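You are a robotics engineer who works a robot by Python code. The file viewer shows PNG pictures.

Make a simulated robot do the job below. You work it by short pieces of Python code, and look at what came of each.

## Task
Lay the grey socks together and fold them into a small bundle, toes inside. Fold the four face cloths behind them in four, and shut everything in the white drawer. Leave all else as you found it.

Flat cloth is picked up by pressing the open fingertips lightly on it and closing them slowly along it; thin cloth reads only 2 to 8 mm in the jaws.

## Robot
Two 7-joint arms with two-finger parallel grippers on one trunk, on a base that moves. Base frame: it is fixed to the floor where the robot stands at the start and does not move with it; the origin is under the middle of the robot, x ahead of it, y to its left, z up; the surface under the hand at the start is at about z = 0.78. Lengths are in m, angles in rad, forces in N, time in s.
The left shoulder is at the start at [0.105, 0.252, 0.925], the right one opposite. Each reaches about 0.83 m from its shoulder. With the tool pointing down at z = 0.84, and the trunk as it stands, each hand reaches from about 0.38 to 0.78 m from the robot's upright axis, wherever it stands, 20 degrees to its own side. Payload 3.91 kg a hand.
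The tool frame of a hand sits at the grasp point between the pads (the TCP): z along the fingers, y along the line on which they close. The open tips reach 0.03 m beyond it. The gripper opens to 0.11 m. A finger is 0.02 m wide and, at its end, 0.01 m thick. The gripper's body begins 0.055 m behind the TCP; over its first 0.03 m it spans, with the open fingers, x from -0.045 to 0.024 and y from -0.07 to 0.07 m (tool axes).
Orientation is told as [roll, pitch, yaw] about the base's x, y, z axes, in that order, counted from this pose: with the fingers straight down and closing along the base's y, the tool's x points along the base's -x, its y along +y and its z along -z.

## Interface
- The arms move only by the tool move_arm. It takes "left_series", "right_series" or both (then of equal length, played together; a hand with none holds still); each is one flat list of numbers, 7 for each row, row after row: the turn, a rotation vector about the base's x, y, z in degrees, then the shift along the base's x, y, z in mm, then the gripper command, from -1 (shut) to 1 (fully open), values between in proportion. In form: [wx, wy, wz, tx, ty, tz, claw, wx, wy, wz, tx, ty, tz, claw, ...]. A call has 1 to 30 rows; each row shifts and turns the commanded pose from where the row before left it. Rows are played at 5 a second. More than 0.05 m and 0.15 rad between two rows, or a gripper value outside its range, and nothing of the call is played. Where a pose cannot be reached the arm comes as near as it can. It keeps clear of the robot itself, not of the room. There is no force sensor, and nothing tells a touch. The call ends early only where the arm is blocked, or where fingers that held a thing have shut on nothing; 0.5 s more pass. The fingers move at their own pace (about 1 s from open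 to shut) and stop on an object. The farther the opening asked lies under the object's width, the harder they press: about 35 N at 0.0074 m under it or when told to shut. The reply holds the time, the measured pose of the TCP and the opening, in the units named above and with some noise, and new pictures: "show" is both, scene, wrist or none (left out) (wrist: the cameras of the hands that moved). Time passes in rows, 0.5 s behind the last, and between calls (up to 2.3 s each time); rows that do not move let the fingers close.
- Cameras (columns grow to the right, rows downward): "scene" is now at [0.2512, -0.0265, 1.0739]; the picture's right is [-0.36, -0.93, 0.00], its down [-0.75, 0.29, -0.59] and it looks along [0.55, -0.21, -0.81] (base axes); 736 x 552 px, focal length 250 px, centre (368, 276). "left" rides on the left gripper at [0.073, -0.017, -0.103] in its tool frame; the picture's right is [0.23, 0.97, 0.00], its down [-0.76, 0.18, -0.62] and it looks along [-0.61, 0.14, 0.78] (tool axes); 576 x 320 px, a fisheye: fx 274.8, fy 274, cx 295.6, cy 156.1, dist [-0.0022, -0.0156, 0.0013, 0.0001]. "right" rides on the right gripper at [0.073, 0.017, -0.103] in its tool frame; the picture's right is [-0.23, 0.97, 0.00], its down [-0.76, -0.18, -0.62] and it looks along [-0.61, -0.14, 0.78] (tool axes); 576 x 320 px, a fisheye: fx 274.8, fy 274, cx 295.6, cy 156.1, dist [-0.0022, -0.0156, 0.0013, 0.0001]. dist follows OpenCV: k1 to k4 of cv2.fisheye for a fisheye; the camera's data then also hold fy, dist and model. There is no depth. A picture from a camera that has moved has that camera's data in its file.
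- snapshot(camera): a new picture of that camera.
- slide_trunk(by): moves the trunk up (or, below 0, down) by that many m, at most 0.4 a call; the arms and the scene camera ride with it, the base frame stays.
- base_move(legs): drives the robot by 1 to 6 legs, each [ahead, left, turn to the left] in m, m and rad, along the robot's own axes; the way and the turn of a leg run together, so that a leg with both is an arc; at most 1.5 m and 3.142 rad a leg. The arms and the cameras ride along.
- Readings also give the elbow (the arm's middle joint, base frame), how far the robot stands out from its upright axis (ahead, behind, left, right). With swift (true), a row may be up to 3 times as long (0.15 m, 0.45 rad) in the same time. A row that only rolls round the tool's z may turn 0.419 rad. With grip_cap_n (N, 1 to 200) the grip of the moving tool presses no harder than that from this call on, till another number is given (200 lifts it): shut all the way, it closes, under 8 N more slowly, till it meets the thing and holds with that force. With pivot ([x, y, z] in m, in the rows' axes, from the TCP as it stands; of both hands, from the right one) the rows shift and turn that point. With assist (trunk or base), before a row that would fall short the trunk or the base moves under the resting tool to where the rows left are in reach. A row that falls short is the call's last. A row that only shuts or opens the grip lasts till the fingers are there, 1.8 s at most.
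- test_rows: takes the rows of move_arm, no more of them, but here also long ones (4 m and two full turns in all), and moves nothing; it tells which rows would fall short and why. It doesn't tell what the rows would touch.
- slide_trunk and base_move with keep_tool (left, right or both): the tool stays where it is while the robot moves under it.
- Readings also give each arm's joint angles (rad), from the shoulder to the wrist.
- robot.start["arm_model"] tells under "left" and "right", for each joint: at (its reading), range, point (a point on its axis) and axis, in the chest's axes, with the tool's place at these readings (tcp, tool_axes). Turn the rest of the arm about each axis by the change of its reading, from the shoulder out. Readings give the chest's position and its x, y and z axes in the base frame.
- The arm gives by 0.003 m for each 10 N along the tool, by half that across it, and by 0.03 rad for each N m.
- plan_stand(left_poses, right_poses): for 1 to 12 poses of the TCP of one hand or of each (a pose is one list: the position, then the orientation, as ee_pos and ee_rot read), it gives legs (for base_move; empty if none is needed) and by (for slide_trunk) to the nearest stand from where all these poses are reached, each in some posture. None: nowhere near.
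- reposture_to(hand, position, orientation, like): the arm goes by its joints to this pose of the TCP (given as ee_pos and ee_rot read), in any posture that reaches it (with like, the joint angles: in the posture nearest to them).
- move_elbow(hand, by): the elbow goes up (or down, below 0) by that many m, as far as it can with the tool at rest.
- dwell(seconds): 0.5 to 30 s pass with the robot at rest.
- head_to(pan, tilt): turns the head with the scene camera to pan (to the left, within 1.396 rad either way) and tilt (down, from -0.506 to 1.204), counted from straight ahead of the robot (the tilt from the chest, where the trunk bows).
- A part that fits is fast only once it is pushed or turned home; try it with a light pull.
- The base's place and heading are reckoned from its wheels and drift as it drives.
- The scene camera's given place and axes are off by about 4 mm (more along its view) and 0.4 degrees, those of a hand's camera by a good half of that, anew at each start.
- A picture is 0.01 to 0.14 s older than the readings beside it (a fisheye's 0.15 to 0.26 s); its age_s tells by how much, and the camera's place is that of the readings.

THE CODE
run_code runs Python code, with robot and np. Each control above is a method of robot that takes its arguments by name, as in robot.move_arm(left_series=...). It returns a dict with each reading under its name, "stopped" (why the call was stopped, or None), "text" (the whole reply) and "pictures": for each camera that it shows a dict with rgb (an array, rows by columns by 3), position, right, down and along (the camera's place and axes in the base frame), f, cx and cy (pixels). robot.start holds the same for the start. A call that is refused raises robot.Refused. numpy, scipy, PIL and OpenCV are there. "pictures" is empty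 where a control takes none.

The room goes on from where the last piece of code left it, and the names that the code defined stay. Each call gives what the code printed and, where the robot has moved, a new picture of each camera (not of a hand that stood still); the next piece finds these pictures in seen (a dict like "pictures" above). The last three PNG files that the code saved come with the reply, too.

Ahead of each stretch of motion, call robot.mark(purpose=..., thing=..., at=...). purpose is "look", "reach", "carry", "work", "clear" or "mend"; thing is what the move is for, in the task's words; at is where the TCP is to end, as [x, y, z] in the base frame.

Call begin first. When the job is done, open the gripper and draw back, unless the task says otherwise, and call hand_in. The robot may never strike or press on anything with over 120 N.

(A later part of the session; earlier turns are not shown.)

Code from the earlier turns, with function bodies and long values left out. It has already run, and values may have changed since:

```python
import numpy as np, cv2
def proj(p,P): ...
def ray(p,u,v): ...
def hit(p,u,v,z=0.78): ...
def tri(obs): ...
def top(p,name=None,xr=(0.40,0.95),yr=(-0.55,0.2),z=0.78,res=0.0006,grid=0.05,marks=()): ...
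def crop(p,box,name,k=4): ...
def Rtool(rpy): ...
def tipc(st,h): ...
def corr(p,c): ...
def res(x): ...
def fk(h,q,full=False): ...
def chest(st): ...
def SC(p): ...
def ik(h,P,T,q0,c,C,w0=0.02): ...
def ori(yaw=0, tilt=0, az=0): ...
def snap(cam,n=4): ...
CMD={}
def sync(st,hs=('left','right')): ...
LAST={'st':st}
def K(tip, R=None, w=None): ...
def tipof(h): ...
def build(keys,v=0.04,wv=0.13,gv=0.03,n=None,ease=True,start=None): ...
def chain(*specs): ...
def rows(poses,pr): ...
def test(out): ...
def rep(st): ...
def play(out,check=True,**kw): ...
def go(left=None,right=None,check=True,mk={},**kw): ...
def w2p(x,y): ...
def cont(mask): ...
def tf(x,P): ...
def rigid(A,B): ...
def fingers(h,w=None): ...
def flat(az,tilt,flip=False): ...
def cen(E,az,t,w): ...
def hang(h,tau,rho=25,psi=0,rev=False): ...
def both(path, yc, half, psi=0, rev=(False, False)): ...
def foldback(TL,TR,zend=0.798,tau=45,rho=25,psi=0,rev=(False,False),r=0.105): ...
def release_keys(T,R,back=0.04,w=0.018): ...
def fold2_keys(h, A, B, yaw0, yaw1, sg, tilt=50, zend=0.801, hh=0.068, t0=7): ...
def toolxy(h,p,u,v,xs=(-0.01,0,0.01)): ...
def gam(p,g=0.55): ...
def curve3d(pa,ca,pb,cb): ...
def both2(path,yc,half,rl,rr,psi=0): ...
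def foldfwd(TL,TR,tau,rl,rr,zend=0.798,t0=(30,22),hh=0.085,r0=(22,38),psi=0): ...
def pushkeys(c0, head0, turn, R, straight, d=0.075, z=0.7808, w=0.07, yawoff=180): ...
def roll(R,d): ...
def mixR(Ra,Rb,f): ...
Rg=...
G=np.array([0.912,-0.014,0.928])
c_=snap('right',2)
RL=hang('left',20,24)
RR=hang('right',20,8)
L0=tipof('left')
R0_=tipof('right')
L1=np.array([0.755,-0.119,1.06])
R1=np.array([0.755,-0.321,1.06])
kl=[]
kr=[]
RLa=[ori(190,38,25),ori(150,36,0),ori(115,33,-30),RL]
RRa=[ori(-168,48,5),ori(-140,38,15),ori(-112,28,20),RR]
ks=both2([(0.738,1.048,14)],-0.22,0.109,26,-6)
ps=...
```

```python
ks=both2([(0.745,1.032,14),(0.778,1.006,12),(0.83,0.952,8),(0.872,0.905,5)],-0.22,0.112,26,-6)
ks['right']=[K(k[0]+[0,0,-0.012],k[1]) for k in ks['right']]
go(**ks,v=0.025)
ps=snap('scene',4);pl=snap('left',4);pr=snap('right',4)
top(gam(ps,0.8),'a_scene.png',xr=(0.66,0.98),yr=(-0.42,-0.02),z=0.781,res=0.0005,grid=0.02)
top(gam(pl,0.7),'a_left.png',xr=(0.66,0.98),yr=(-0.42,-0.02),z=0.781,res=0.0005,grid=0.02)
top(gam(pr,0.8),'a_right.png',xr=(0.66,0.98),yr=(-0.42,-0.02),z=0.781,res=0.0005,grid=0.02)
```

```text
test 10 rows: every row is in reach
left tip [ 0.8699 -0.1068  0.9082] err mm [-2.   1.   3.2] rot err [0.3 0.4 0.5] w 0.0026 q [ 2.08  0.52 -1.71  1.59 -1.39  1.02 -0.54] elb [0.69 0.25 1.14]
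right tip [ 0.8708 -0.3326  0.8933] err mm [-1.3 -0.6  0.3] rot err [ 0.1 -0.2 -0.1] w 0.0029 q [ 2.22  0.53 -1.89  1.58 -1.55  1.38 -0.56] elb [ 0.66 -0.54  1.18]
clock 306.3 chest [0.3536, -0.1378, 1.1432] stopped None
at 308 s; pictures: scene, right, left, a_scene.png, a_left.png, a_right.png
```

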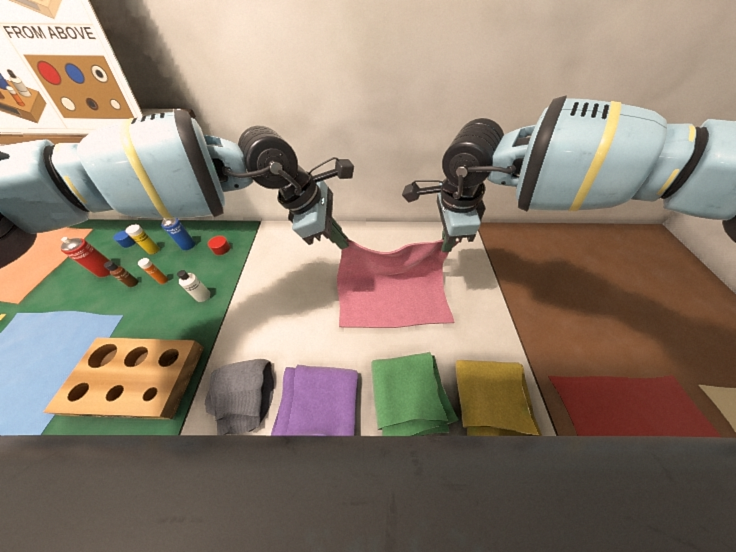

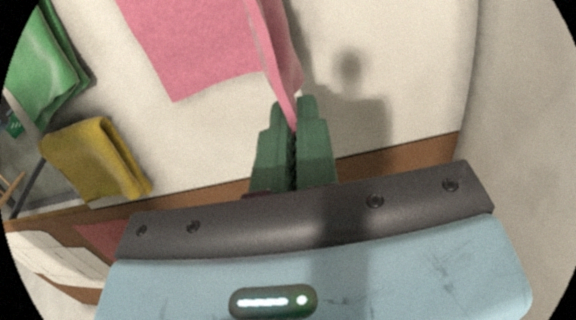

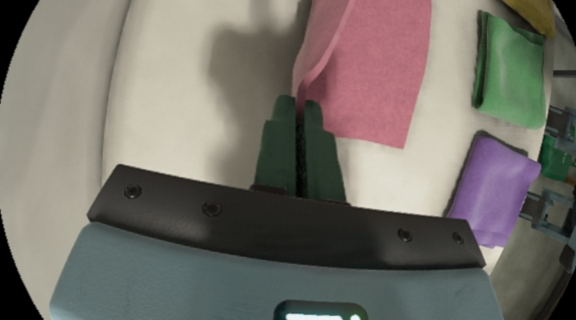

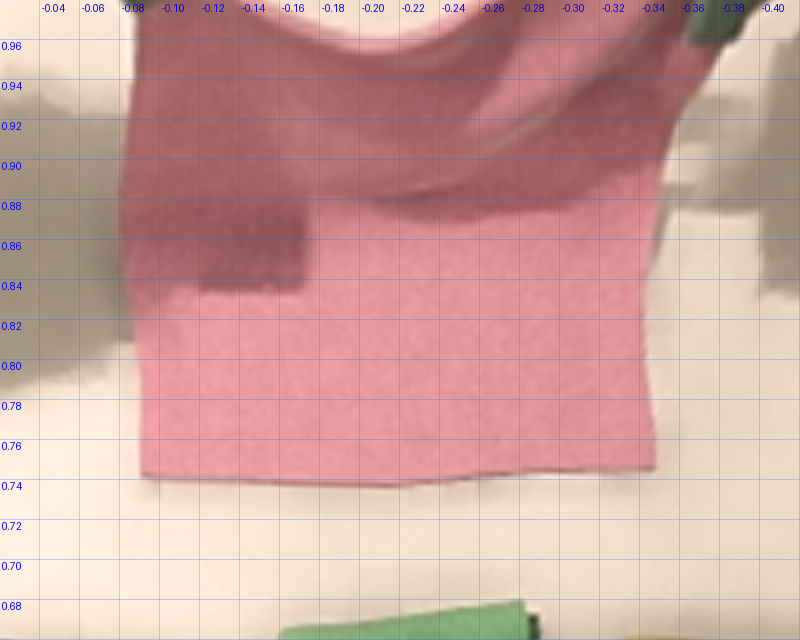

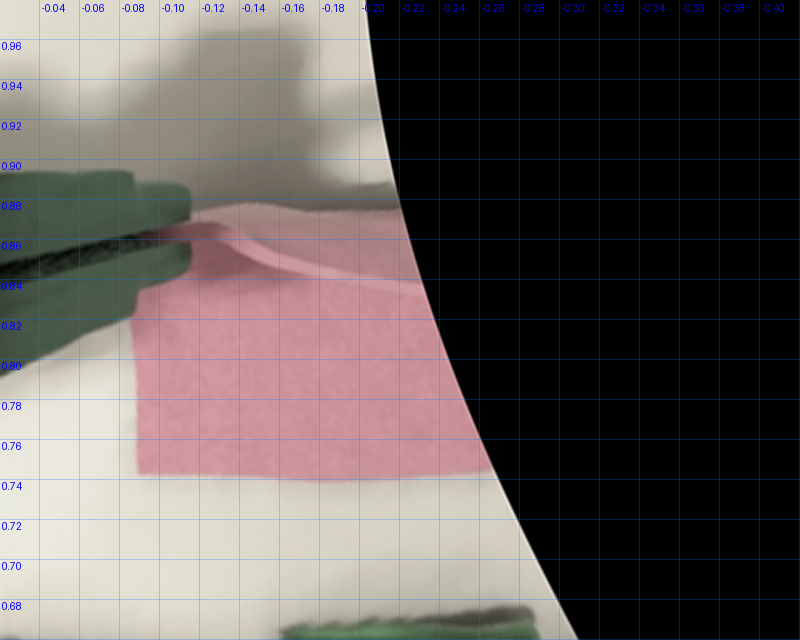

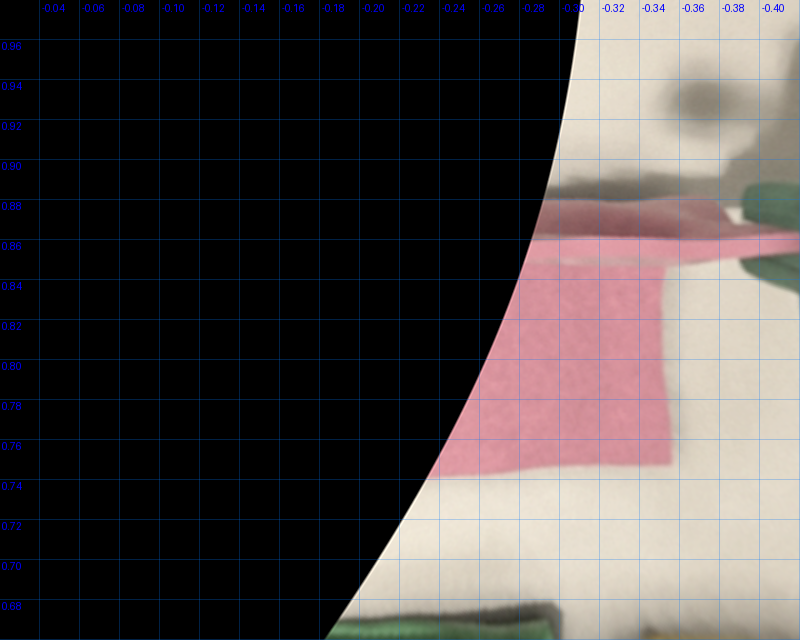

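```python
robot.mark(purpose='work',thing='pink face cloth',at=[0.772,-0.10,0.82])
TL=(0.788,-0.107);TR=(0.80,-0.333)
kl=foldback(TL,TR,tau=40,rho=25)['left']
kr=foldback(TL,TR,tau=40,rho=0)['right']
kr=[K(k[0],hang('right',5+35*f,-6+12*f)) for k,f in zip(kr,(0.3,0.65,0.9,1.0))]
a,b=release_keys(kr[-1][0],kr[-1][1],back=0.05,w=0.018)
if test(chain((dict(left=kl,right=kr),dict(v=0.025)),(dict(right=a+b),{}))):
    go(left=kl,right=kr,v=0.025,check=False)
    ps=snap('scene',4);pl=snap('left',4);pr=snap('right',4)
    top(gam(ps,0.8),'a_scene.png',xr=(0.70,0.94),yr=(-0.42,-0.02),z=0.788,res=0.0005,grid=0.02)
    top(gam(pl,0.7),'a_left.png',xr=(0.70,0.94),yr=(-0.42,-0.02),z=0.788,res=0.0005,grid=0.02)
    top(gam(pr,0.8),'a_right.png',xr=(0.70,0.94),yr=(-0.42,-0.02),z=0.788,res=0.0005,grid=0.02)
```

```text
test 9 rows: every row is in reach
left tip [ 0.7857 -0.1058  0.8017] err mm [-2.2  1.   3.8] rot err [-0.3  0.6  0.8] w 0.0026 q [ 1.79  0.63 -1.91  2.16 -2.85  1.    0.3 ] elb [0.66 0.28 1.05]
right tip [ 0.798  -0.3332  0.7988] err mm [-2.  -0.3  0.8] rot err [0.2 0.1 0. ] w 0.0029 q [ 1.96  0.84 -2.08  2.22 -2.76  1.08  0.19] elb [ 0.6  -0.63  1.1 ]
clock 309.4 chest [0.3537, -0.1379, 1.1423] stopped None
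at 309 s; pictures: scene, right, left, a_scene.png, a_left.png, a_right.png
```

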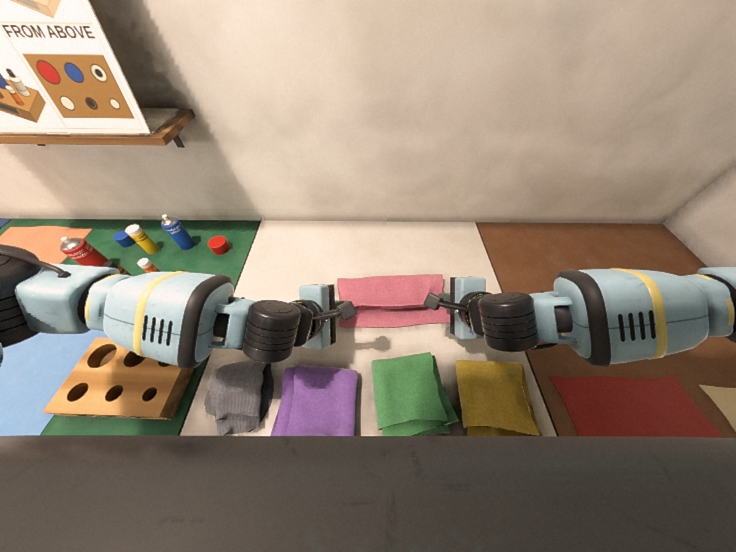

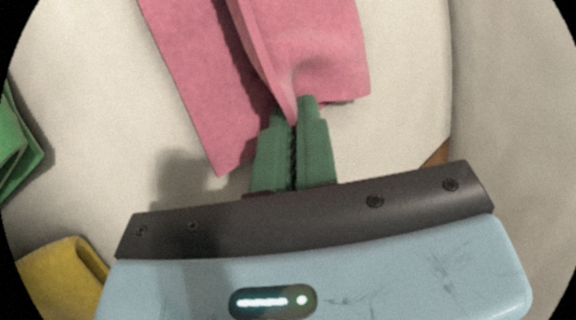

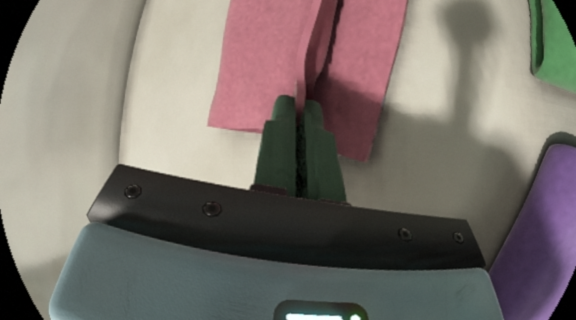

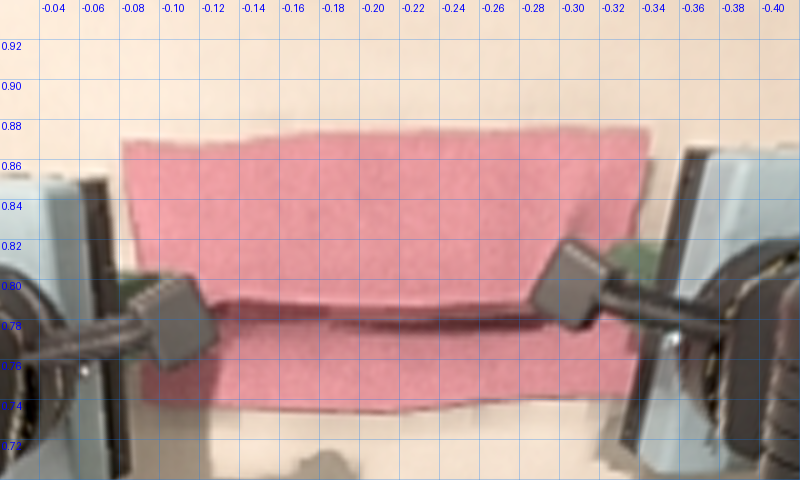

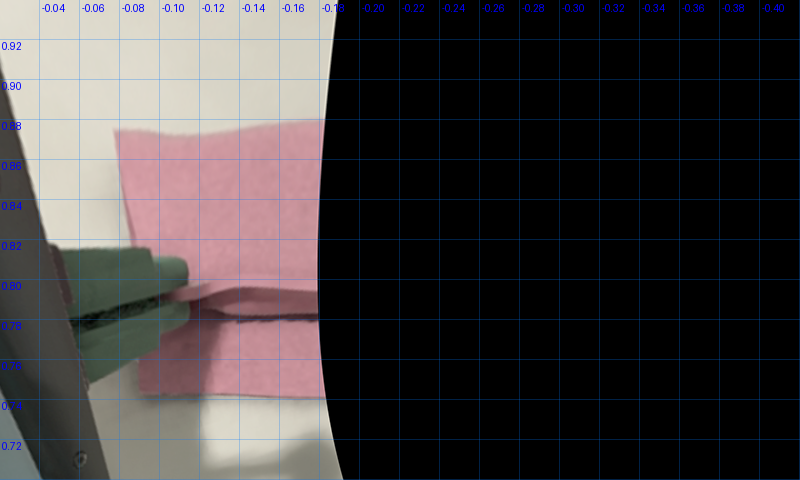

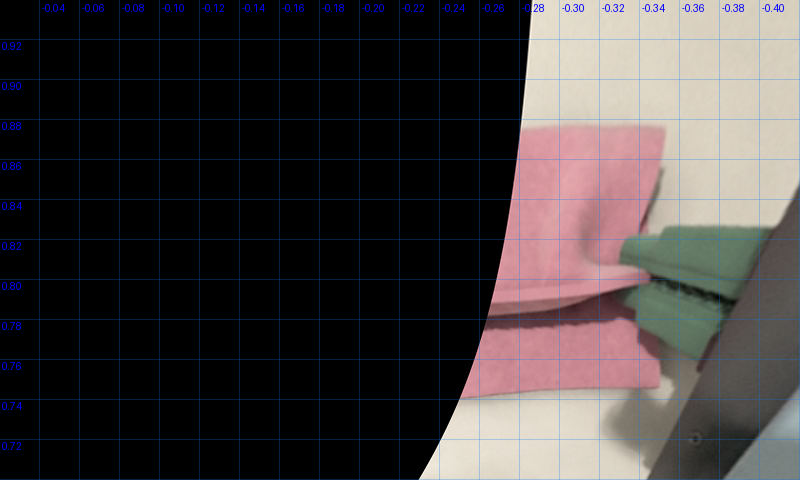

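```python
robot.mark(purpose='clear',thing='pink face cloth',at=[0.75,-0.33,0.84])
ko={};kw={}
for h in CMD:
    a,b=release_keys(tipof(h)+[-0.003,0,0],CMD[h][1],back=0.05,w=0.018)
    ko[h]=a;kw[h]=b
Rq=ori(0,7,-90)
kw['left']+=[K([0.745,-0.03,0.87],ori(75,25,-25),0.03),K([0.76,0.06,0.89],ori(45,12,-50),0.044),K([0.77,0.10,0.89],ori(25,8,-70),0.05)]
kw['right']+=[K([0.77,-0.31,0.86],ori(-65,25,10),0.04),K([0.80,-0.21,0.87],ori(-25,8,0),0.05),K([0.806,-0.115,0.84],Rq,0.05)]
play(chain((ko,dict(n=2,ease=False)),(kw,dict(v=[0.015,0.018,0.035,0.04,0.035],wv=0.145))))
ps=snap('scene',4);pr=snap('right',4)
top(gam(ps,0.8),'a_scene.png',xr=(0.70,0.94),yr=(-0.42,-0.02),z=0.785,res=0.0005,grid=0.02)
top(gam(pr,0.8),'a_right.png',xr=(0.70,0.94),yr=(-0.42,-0.02),z=0.785,res=0.0005,grid=0.02)
```

```text
test 19 rows: every row is in reach
left tip [0.7681 0.1018 0.8935] err mm [-2.   1.6  3.5] rot err [ 0.3 -0.1  0.9] w 0.0496 q [ 1.86  1.04 -1.43  2.07 -1.64  1.47 -1.64] elb [0.58 0.38 1.1 ]
right tip [ 0.8041 -0.1152  0.8409] err mm [-1.8 -0.2  0.9] rot err [ 0.   0.1 -0.1] w 0.0509 q [ 2.16 -0.04 -1.96  1.34 -1.39  1.33 -1.84] elb [ 0.7  -0.36  1.16]
clock 313.7 chest [0.3534, -0.1377, 1.143] stopped None
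at 314 s; pictures: scene, right, left, a_scene.png, a_right.png
```

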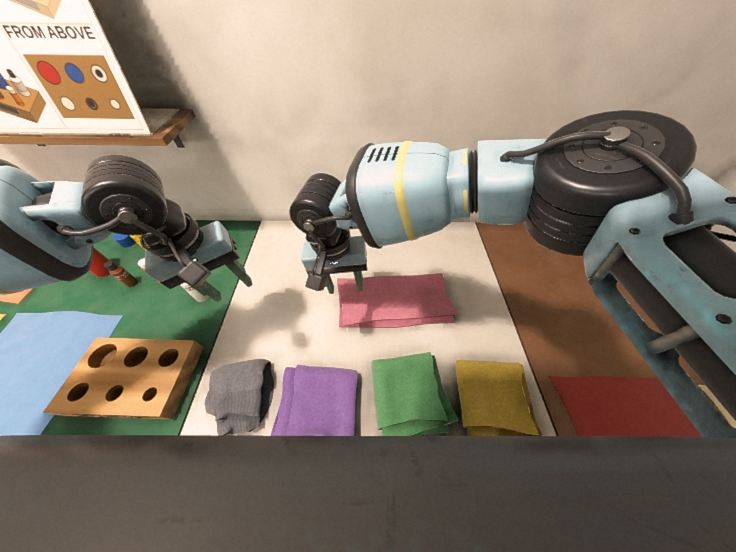

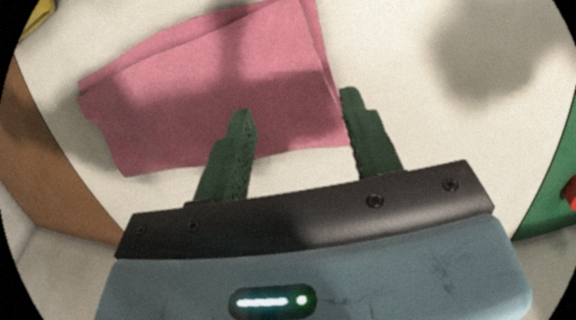

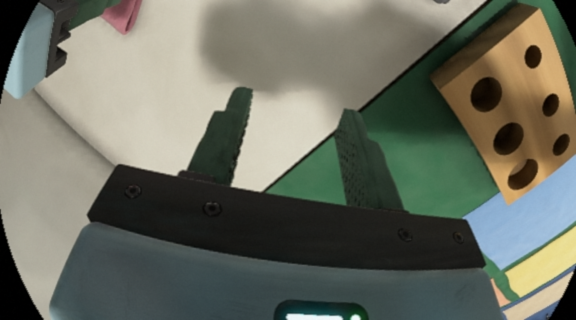

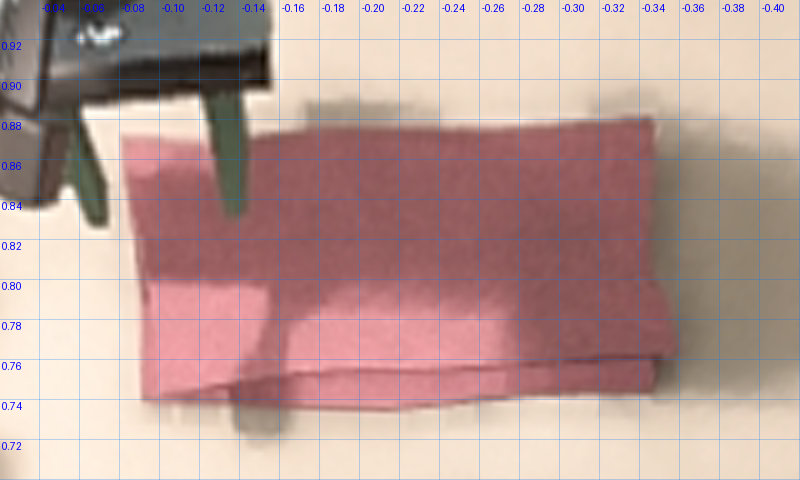

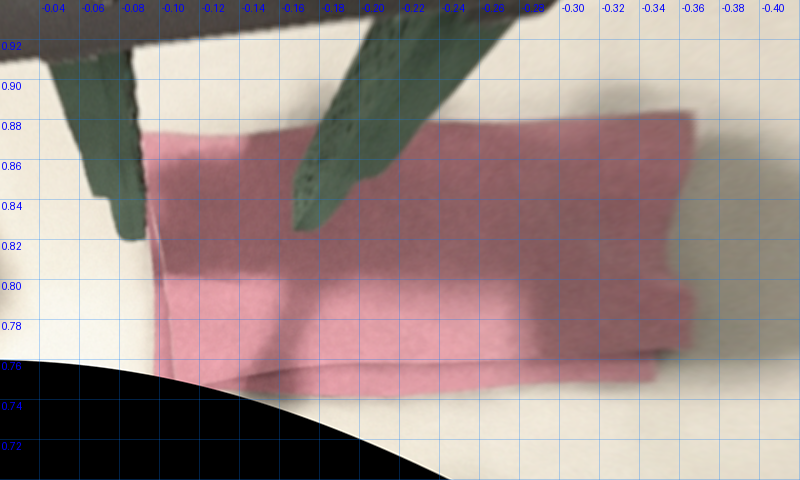

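```python
robot.mark(purpose='reach',thing='pink face cloth',at=[0.81,-0.12,0.81])
Rq=ori(2,7,-88)
c0=np.array([0.81,-0.113,0.781]);c1=np.array([0.8105,-0.126,0.7795])
o=chain((dict(right=[K(c0+[0,0,0.016],Rq,0.054),K(c0,Rq,0.054)]),dict(v=[0.028,0.011])),(dict(right=[K(c1,Rq,0.0)]),dict(n=7,ease=False)))
play(o)
ps=snap('scene',4);pr=snap('right',4)
top(gam(ps,0.8),'a_scene.png',xr=(0.70,0.94),yr=(-0.42,-0.02),z=0.785,res=0.0005,grid=0.02)
top(gam(pr,0.8),'a_right.png',xr=(0.70,0.94),yr=(-0.42,-0.02),z=0.785,res=0.0005,grid=0.02)
crop(gam(pr,0.7),(200,20,400,220),'a_c.png',4)
```

```text
test 11 rows: every row is in reach
left tip [0.7676 0.1017 0.8937] err mm [-2.5  1.5  3.7] rot err [ 0.4 -0.1  1.1] w 0.0496 q [ 1.86  1.04 -1.43  2.07 -1.64  1.47 -1.64] elb [0.58 0.38 1.1 ]
right tip [ 0.8094 -0.1244  0.7846] err mm [-1.1  1.5  5.1] rot err [0.  0.  0.2] w 0.0074 q [ 2.07 -0.05 -2.04  1.29 -1.44  1.24 -1.9 ] elb [ 0.7  -0.36  1.13]
clock 316.2 chest [0.3529, -0.1374, 1.1435] stopped None
at 316 s; pictures: scene, right, a_scene.png, a_right.png, a_c.png
```

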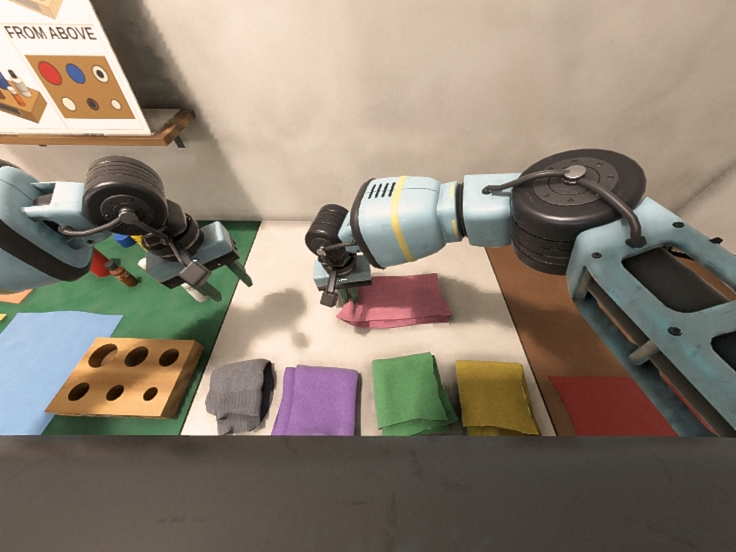

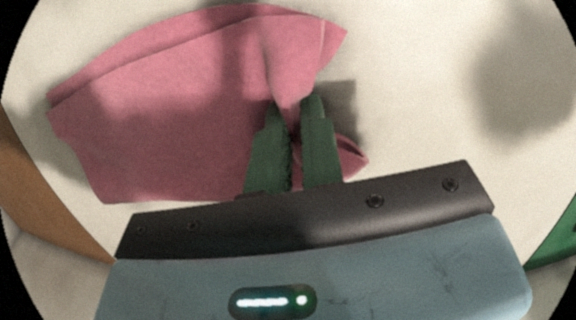

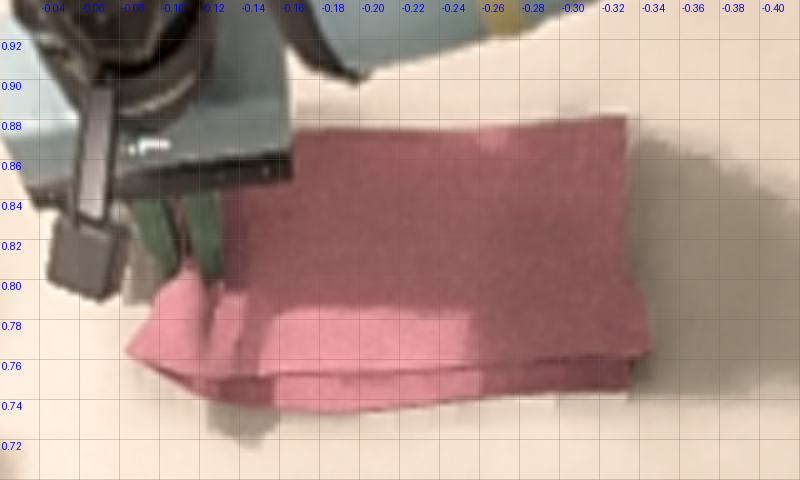

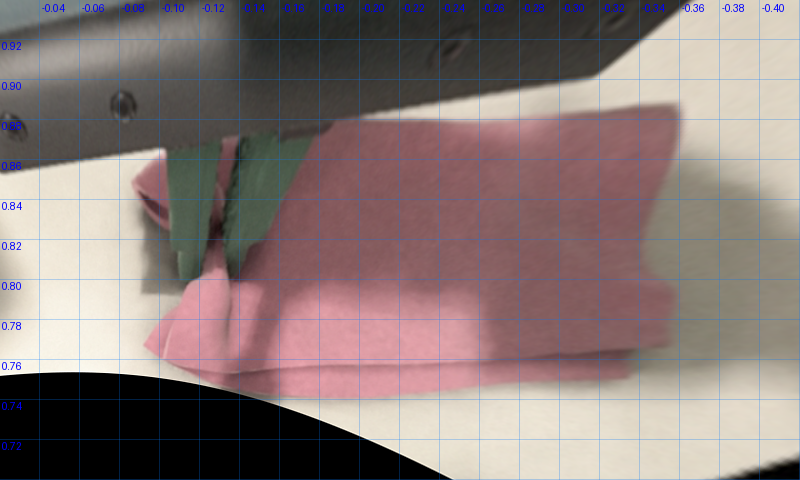

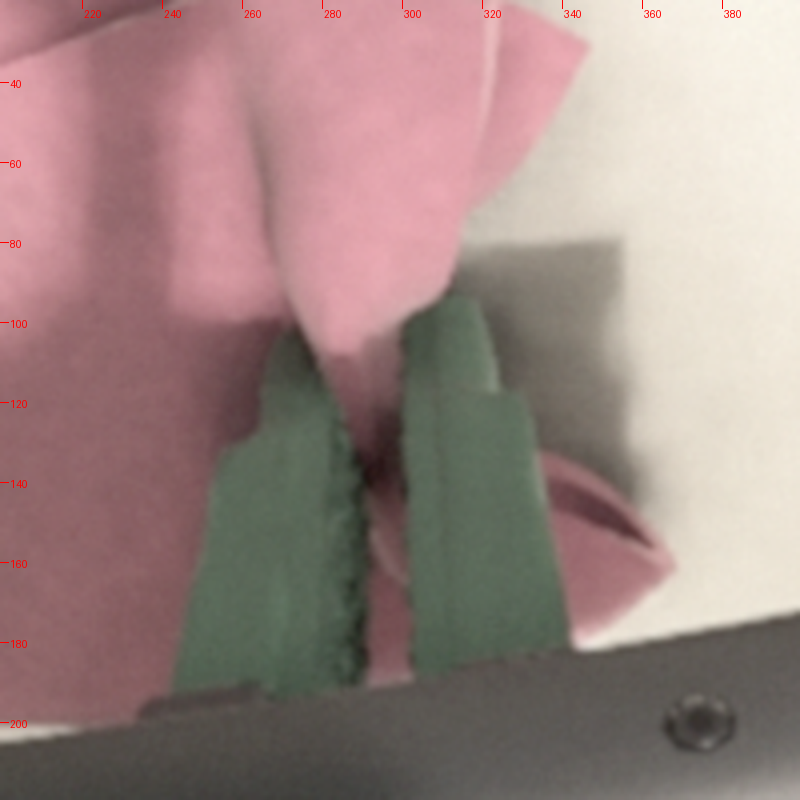

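```python
robot.mark(purpose='work',thing='pink face cloth',at=[0.812,-0.315,0.82])
ks=fold2_keys('right',(0.8105,-0.126),(0.813,-0.292),2,0,-90,tilt=50)
Rend=ks[-1][1];Tend=ks[-1][0]
a,b=release_keys(Tend,Rend,back=0.055,w=0.022)
go(right=ks,v=0.028)
ps=snap('scene',4);pr=snap('right',4)
top(gam(ps,0.8),'a_scene.png',xr=(0.70,0.94),yr=(-0.42,-0.12),z=0.788,res=0.0004,grid=0.02)
crop(gam(pr,0.6),(190,0,400,200),'a_c.png',4)
```

```text
test 10 rows: every row is in reach
left tip [0.7677 0.102  0.8936] err mm [-2.4  1.8  3.6] rot err [ 0.4 -0.1  1.1] w 0.0496 q [ 1.86  1.04 -1.43  2.07 -1.64  1.47 -1.64] elb [0.58 0.38 1.1 ]
right tip [ 0.8117 -0.2934  0.8023] err mm [-1.3 -1.4  1.3] rot err [0.  0.  0.1] w 0.007 q [ 1.67  0.88 -1.61  1.59 -0.92  0.82 -2.91] elb [ 0.58 -0.63  1.05]
clock 318.7 chest [0.3537, -0.1377, 1.1428] stopped None
at 319 s; pictures: scene, right, a_scene.png, a_c.png
```

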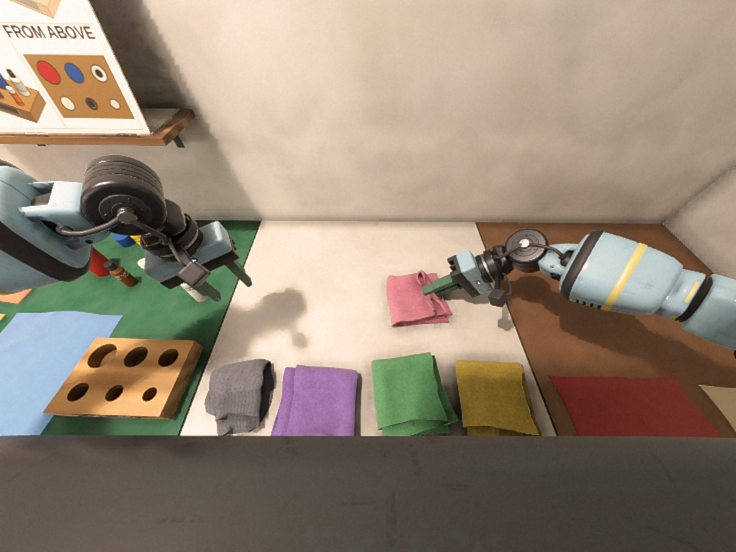

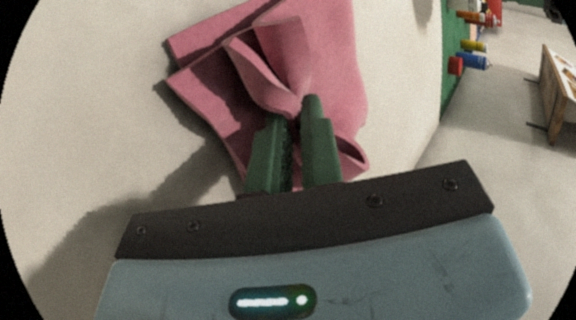

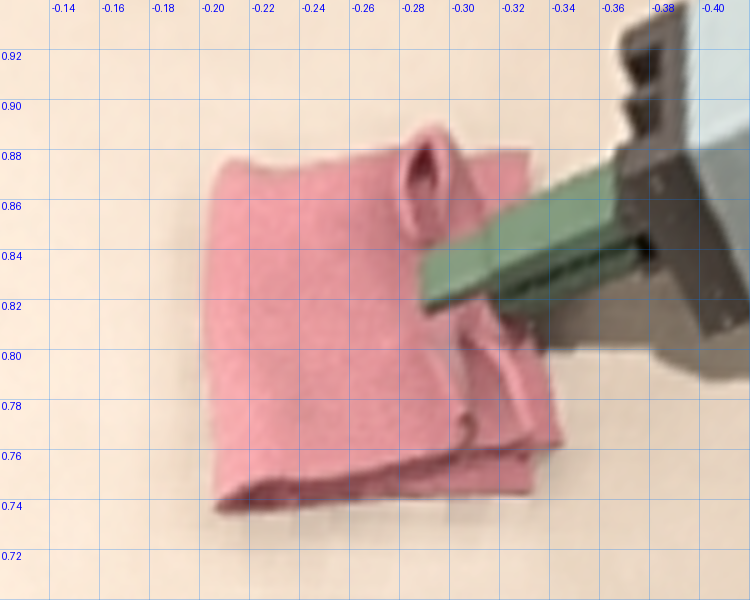

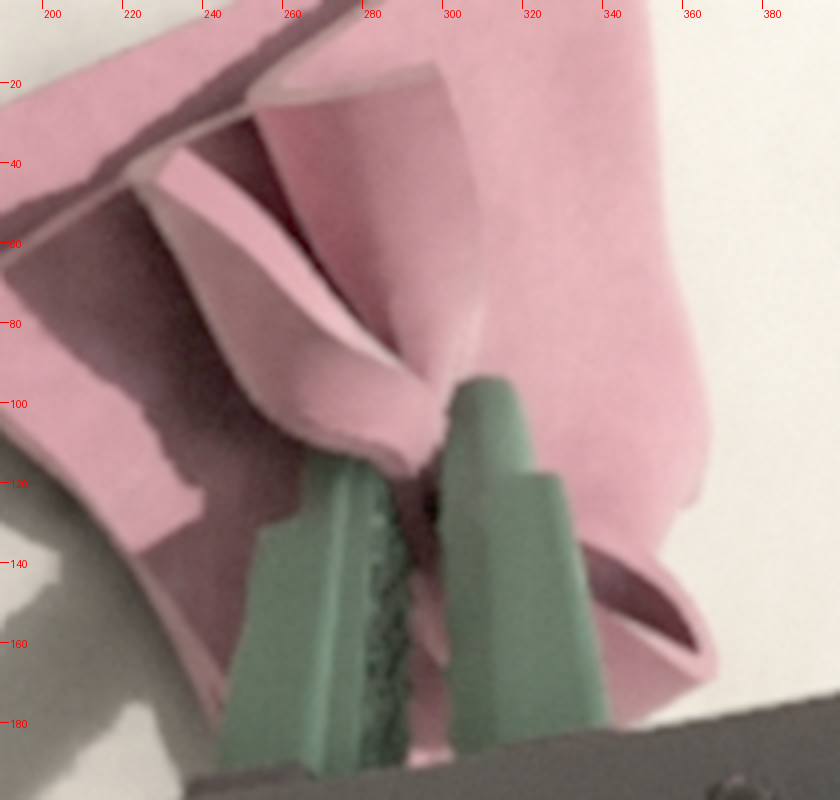

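```python
robot.mark(purpose='clear',thing='pink face cloth',at=[0.82,-0.37,0.87])
b2=b+[K([0.81,-0.365,0.865],ori(0,22,90),0.05)]
play(chain((dict(right=a),dict(n=2,ease=False)),(dict(right=b2),dict(v=[0.016,0.018,0.03]))))
pr=snap('right',6);ps=snap('scene',6)
crop(gam(pr,0.6),(200,0,470,200),'a_c.png',4)
top(gam(ps,0.8),'a_scene.png',xr=(0.70,0.94),yr=(-0.42,-0.12),z=0.79,res=0.0004,grid=0.02)
print(LAST['st']['text'])
```

```text
test 11 rows: every row is in reach
left tip [0.7677 0.1018 0.8933] err mm [-2.4  1.6  3.3] rot err [ 0.4 -0.1  1.1] w 0.0496 q [ 1.86  1.04 -1.43  2.07 -1.64  1.47 -1.64] elb [0.58 0.38 1.1 ]
right tip [ 0.8087 -0.3662  0.8661] err mm [-1.2 -1.2  1.1] rot err [-0.2  0.1  0.1] w 0.0502 q [ 2.05  0.93 -1.78  1.76 -1.31  1.11 -2.43] elb [ 0.58 -0.64  1.13]
clock 321.4 chest [0.3536, -0.1378, 1.1438] stopped None
clock: 321.4
left_ee_pos: [0.7662, 0.1055, 0.923]
left_ee_rot: [-0.134, 0.008, 0.454]
left_grip_width: 0.0496
left_joint angles: [1.861, 1.042, -1.428, 2.07, -1.639, 1.47, -1.639]
left_elbow: [0.5771, 0.38, 1.104]
right_ee_pos: [0.8088, -0.3774, 0.8939]
right_ee_rot: [0.381, 0.002, 0.002]
right_grip_width: 0.0502
right_joint angles: [2.053, 0.929, -1.778, 1.765, -1.311, 1.11, -2.428]
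right_elbow: [0.5799, -0.6449, 1.131]
right joints allow a turn about the tool's z of: [5.76, -0.524]
trunk travel left (down, up): [-0.397, 0.117]
robot x, y, heading: [0.3099, -0.1343, -0.032]
stands out: [0.57, 0.29, 0.59, 0.57]
chest position: [0.3536, -0.1378, 1.1438]
chest axes: [[0.891, -0.0257, -0.4532], [0.0289, 0.9996, 0.0001], [0.453, -0.0132, 0.8914]]
head pan, tilt: [-0.002, 0.92]
at 321 s; pictures: scene, right, a_c.png, a_scene.png
```

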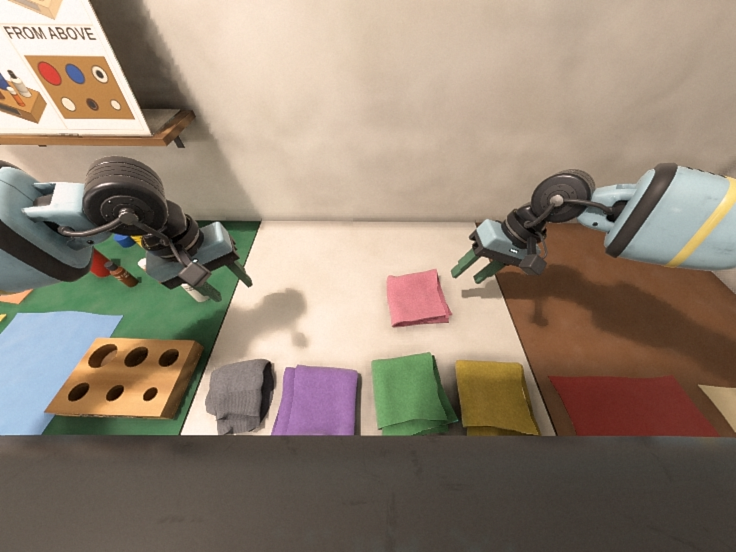

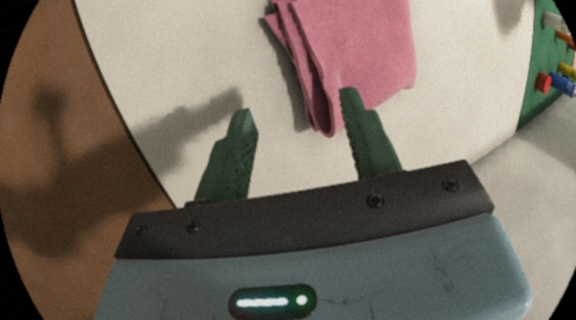

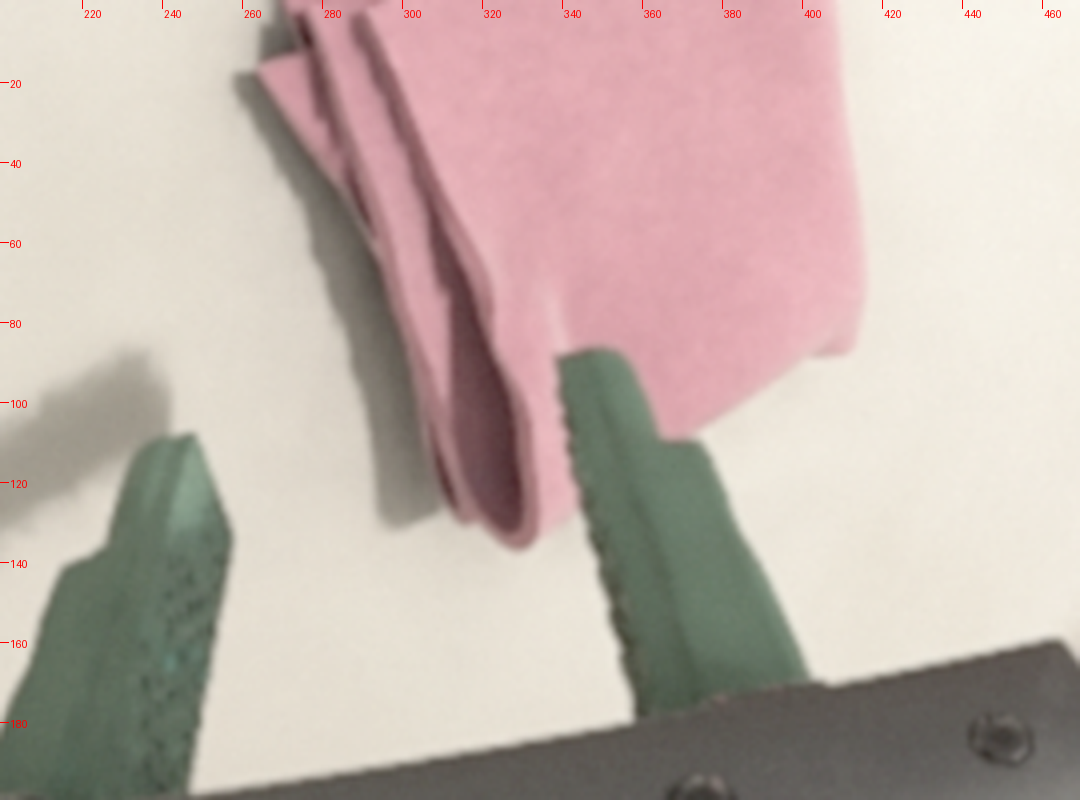

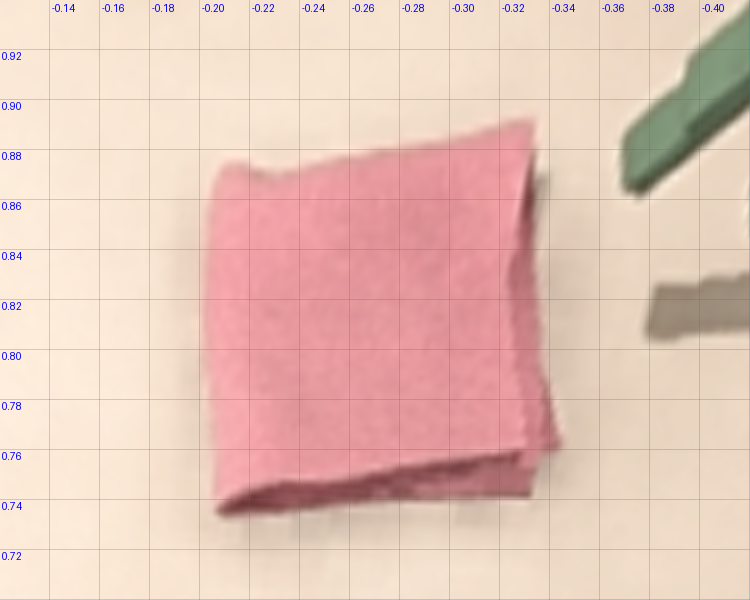

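```python
robot.mark(purpose='reach',thing='pink face cloth',at=[0.805,-0.21,0.815])
Rs=ori(0,13,-90)
go(left=[K([0.80,-0.12,0.88],ori(8,12,-85),0.046),K([0.807,-0.217,0.835],Rs,0.046)],right=[K([0.78,-0.40,0.89],ori(0,15,80),0.05),K([0.76,-0.41,0.90],ori(0,12,60),0.05)],v=[0.045,0.035])
pl=snap('left',6)
top(gam(pl,0.7),'a_left.png',xr=(0.72,0.92),yr=(-0.36,-0.14),z=0.79,res=0.0003,grid=0.02)
```

```text
test 10 rows: every row is in reach
left tip [ 0.8052 -0.2158  0.838 ] err mm [-1.9  1.1  3.1] rot err [0.3 0.1 1.1] w 0.0467 q [ 1.81  0.15 -1.51  1.46 -1.75  1.35 -1.79] elb [0.7  0.12 1.06]
right tip [ 0.7587 -0.4104  0.9009] err mm [-1.3 -0.4  1. ] rot err [-0.1  0.1  0. ] w 0.0502 q [ 2.19  1.1  -1.8   2.08 -1.54  1.24 -2.21] elb [ 0.53 -0.68  1.15]
clock 323.8 chest [0.3537, -0.1377, 1.1429] stopped None
at 324 s; pictures: scene, right, left, a_left.png
```

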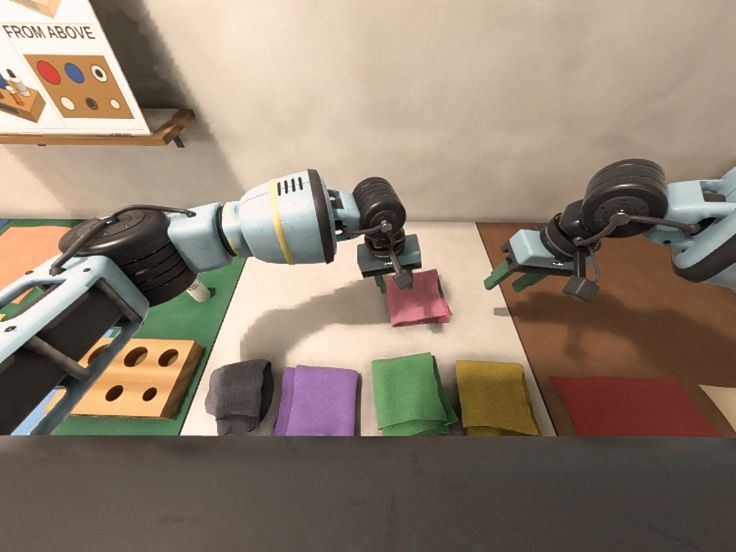

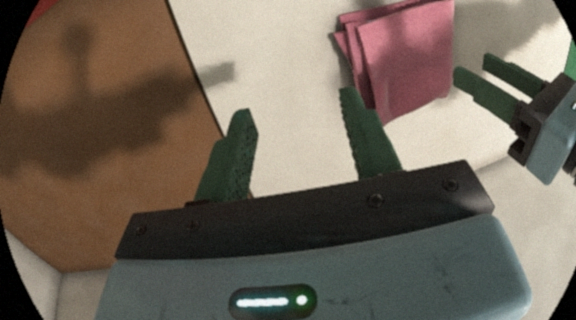

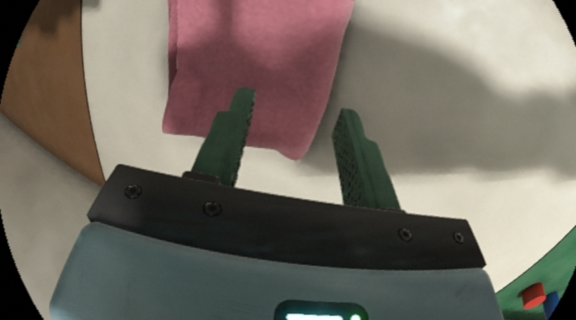

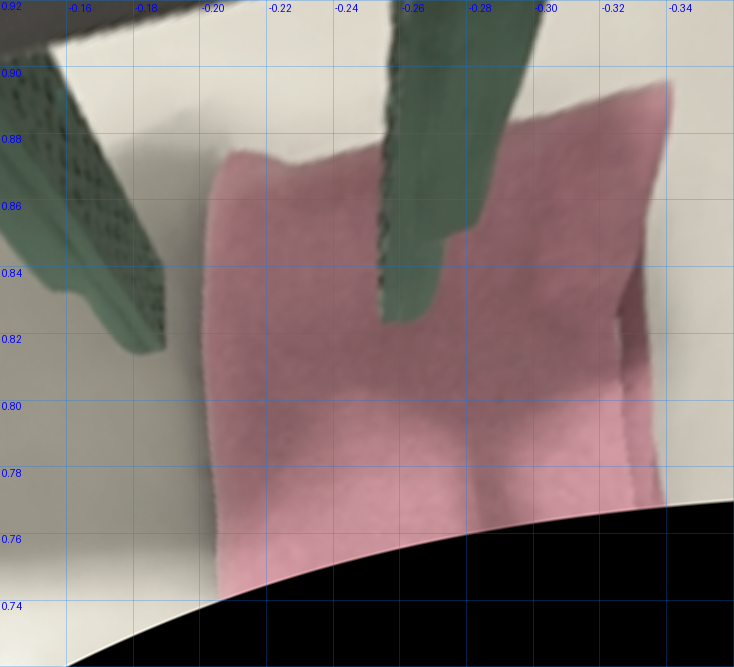

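```python
def scoop_keys(S,az,yaw,off,bite=0.034,Uz=0.7905,w0=0.046,ws=(0.038,0.031,0.024,0.018,0.012,0.007),tmax=36,zt=0.778):
    a=np.array([np.cos(np.radians(az)),np.sin(np.radians(az))]);U=np.r_[np.array(S)+bite*a,Uz];ks=[]
    for w in (w0,)+tuple(ws):
        t=min(np.degrees(np.arcsin(min(1,(Uz-zt)/(w+0.01)))),tmax);tr=np.radians(t)
        ks.append(K(U-w/2*np.r_[a*np.cos(tr),np.sin(tr)]-np.array(off),ori(yaw,t,az),w))
    ks.append(K(ks[-1][0],ks[-1][1],0.0))
    return ks
def poses(ks): return [(k[0]-0.03*k[1][:,2],k[1],k[2]) for k in ks]
ks=scoop_keys((0.805,-0.2015),-90,0,(-0.002,0.001,0.003))
print([k[0].round(4) for k in ks])
o=build(dict(left=[K(ks[0][0]+[0,0,0.015],ks[0][1],ks[0][2]),ks[0]]),v=[0.025,0.01])
play(o)
pl=snap('left',3);crop(gam(pl,0.6),(190,0,400,200),'a_c.png',4)
```

```text
[array([ 0.807 , -0.2141,  0.7824]), array([ 0.807 , -0.2182,  0.7826]), array([ 0.807 , -0.2217,  0.7828]), array([ 0.807 , -0.2253,  0.7831]), array([ 0.807 , -0.2284,  0.7835]), array([ 0.807 , -0.2316,  0.7841]), array([ 0.807 , -0.2337,  0.7854]), array([ 0.807 , -0.2337,  0.7854])]
test 5 rows: every row is in reach
left tip [ 0.8051 -0.2121  0.7855] err mm [-2.   1.9  3.2] rot err [0.1 0.  1.1] w 0.0467 q [ 1.74  0.15 -1.56  1.42 -1.81  1.27 -1.82] elb [0.7  0.12 1.03]
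right tip [ 0.7586 -0.4104  0.9009] err mm [-1.4 -0.4  1. ] rot err [-0.1  0.1  0. ] w 0.0502 q [ 2.19  1.1  -1.8   2.08 -1.54  1.24 -2.21] elb [ 0.53 -0.68  1.15]
clock 325.3 chest [0.3535, -0.1376, 1.1429] stopped None
at 325 s; pictures: scene, left, a_c.png
```

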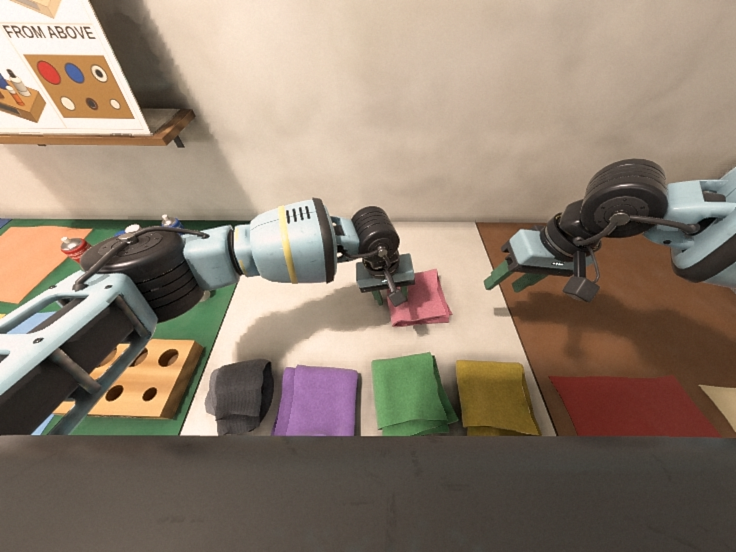

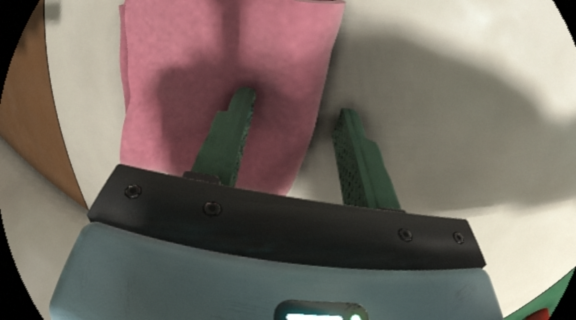

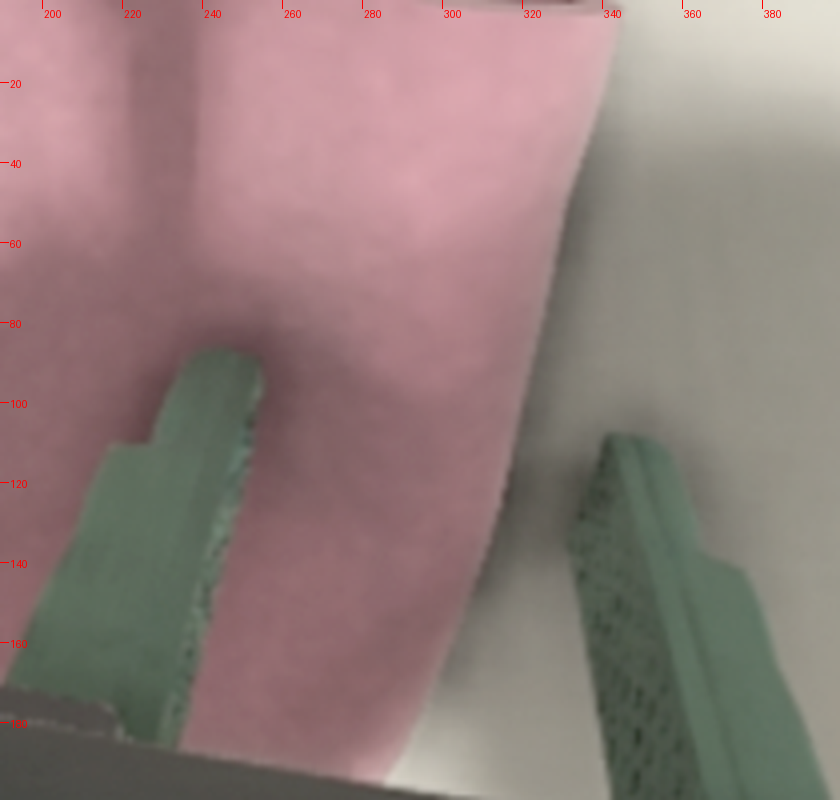

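```python
ks=scoop_keys((0.805,-0.2015),-90,0,(-0.002,0.0015,0.003),Uz=0.7885,zt=0.777)
play(dict(left=poses(ks[1:])))
pl=snap('left',3);crop(gam(pl,0.6),(190,0,400,200),'a_c.png',4)
pr=snap('right',3);crop(gam(pr,0.7),(320,0,500,140),'a_d.png',5)
```

```text
test 7 rows: every row is in reach
left tip [ 0.8054 -0.2321  0.7877] err mm [-1.7  2.   4.3] rot err [0.1 0.3 0.9] w 0.0086 q [ 1.57  0.3  -1.44  1.52 -1.77  0.95 -1.99] elb [0.67 0.17 0.99]
right tip [ 0.7585 -0.4103  0.901 ] err mm [-1.5 -0.3  1.1] rot err [-0.1  0.1  0. ] w 0.0502 q [ 2.19  1.1  -1.8   2.08 -1.54  1.24 -2.21] elb [ 0.53 -0.68  1.15]
clock 327.1 chest [0.3535, -0.1375, 1.1429] stopped None
at 328 s; pictures: scene, left, a_c.png, a_d.png
```

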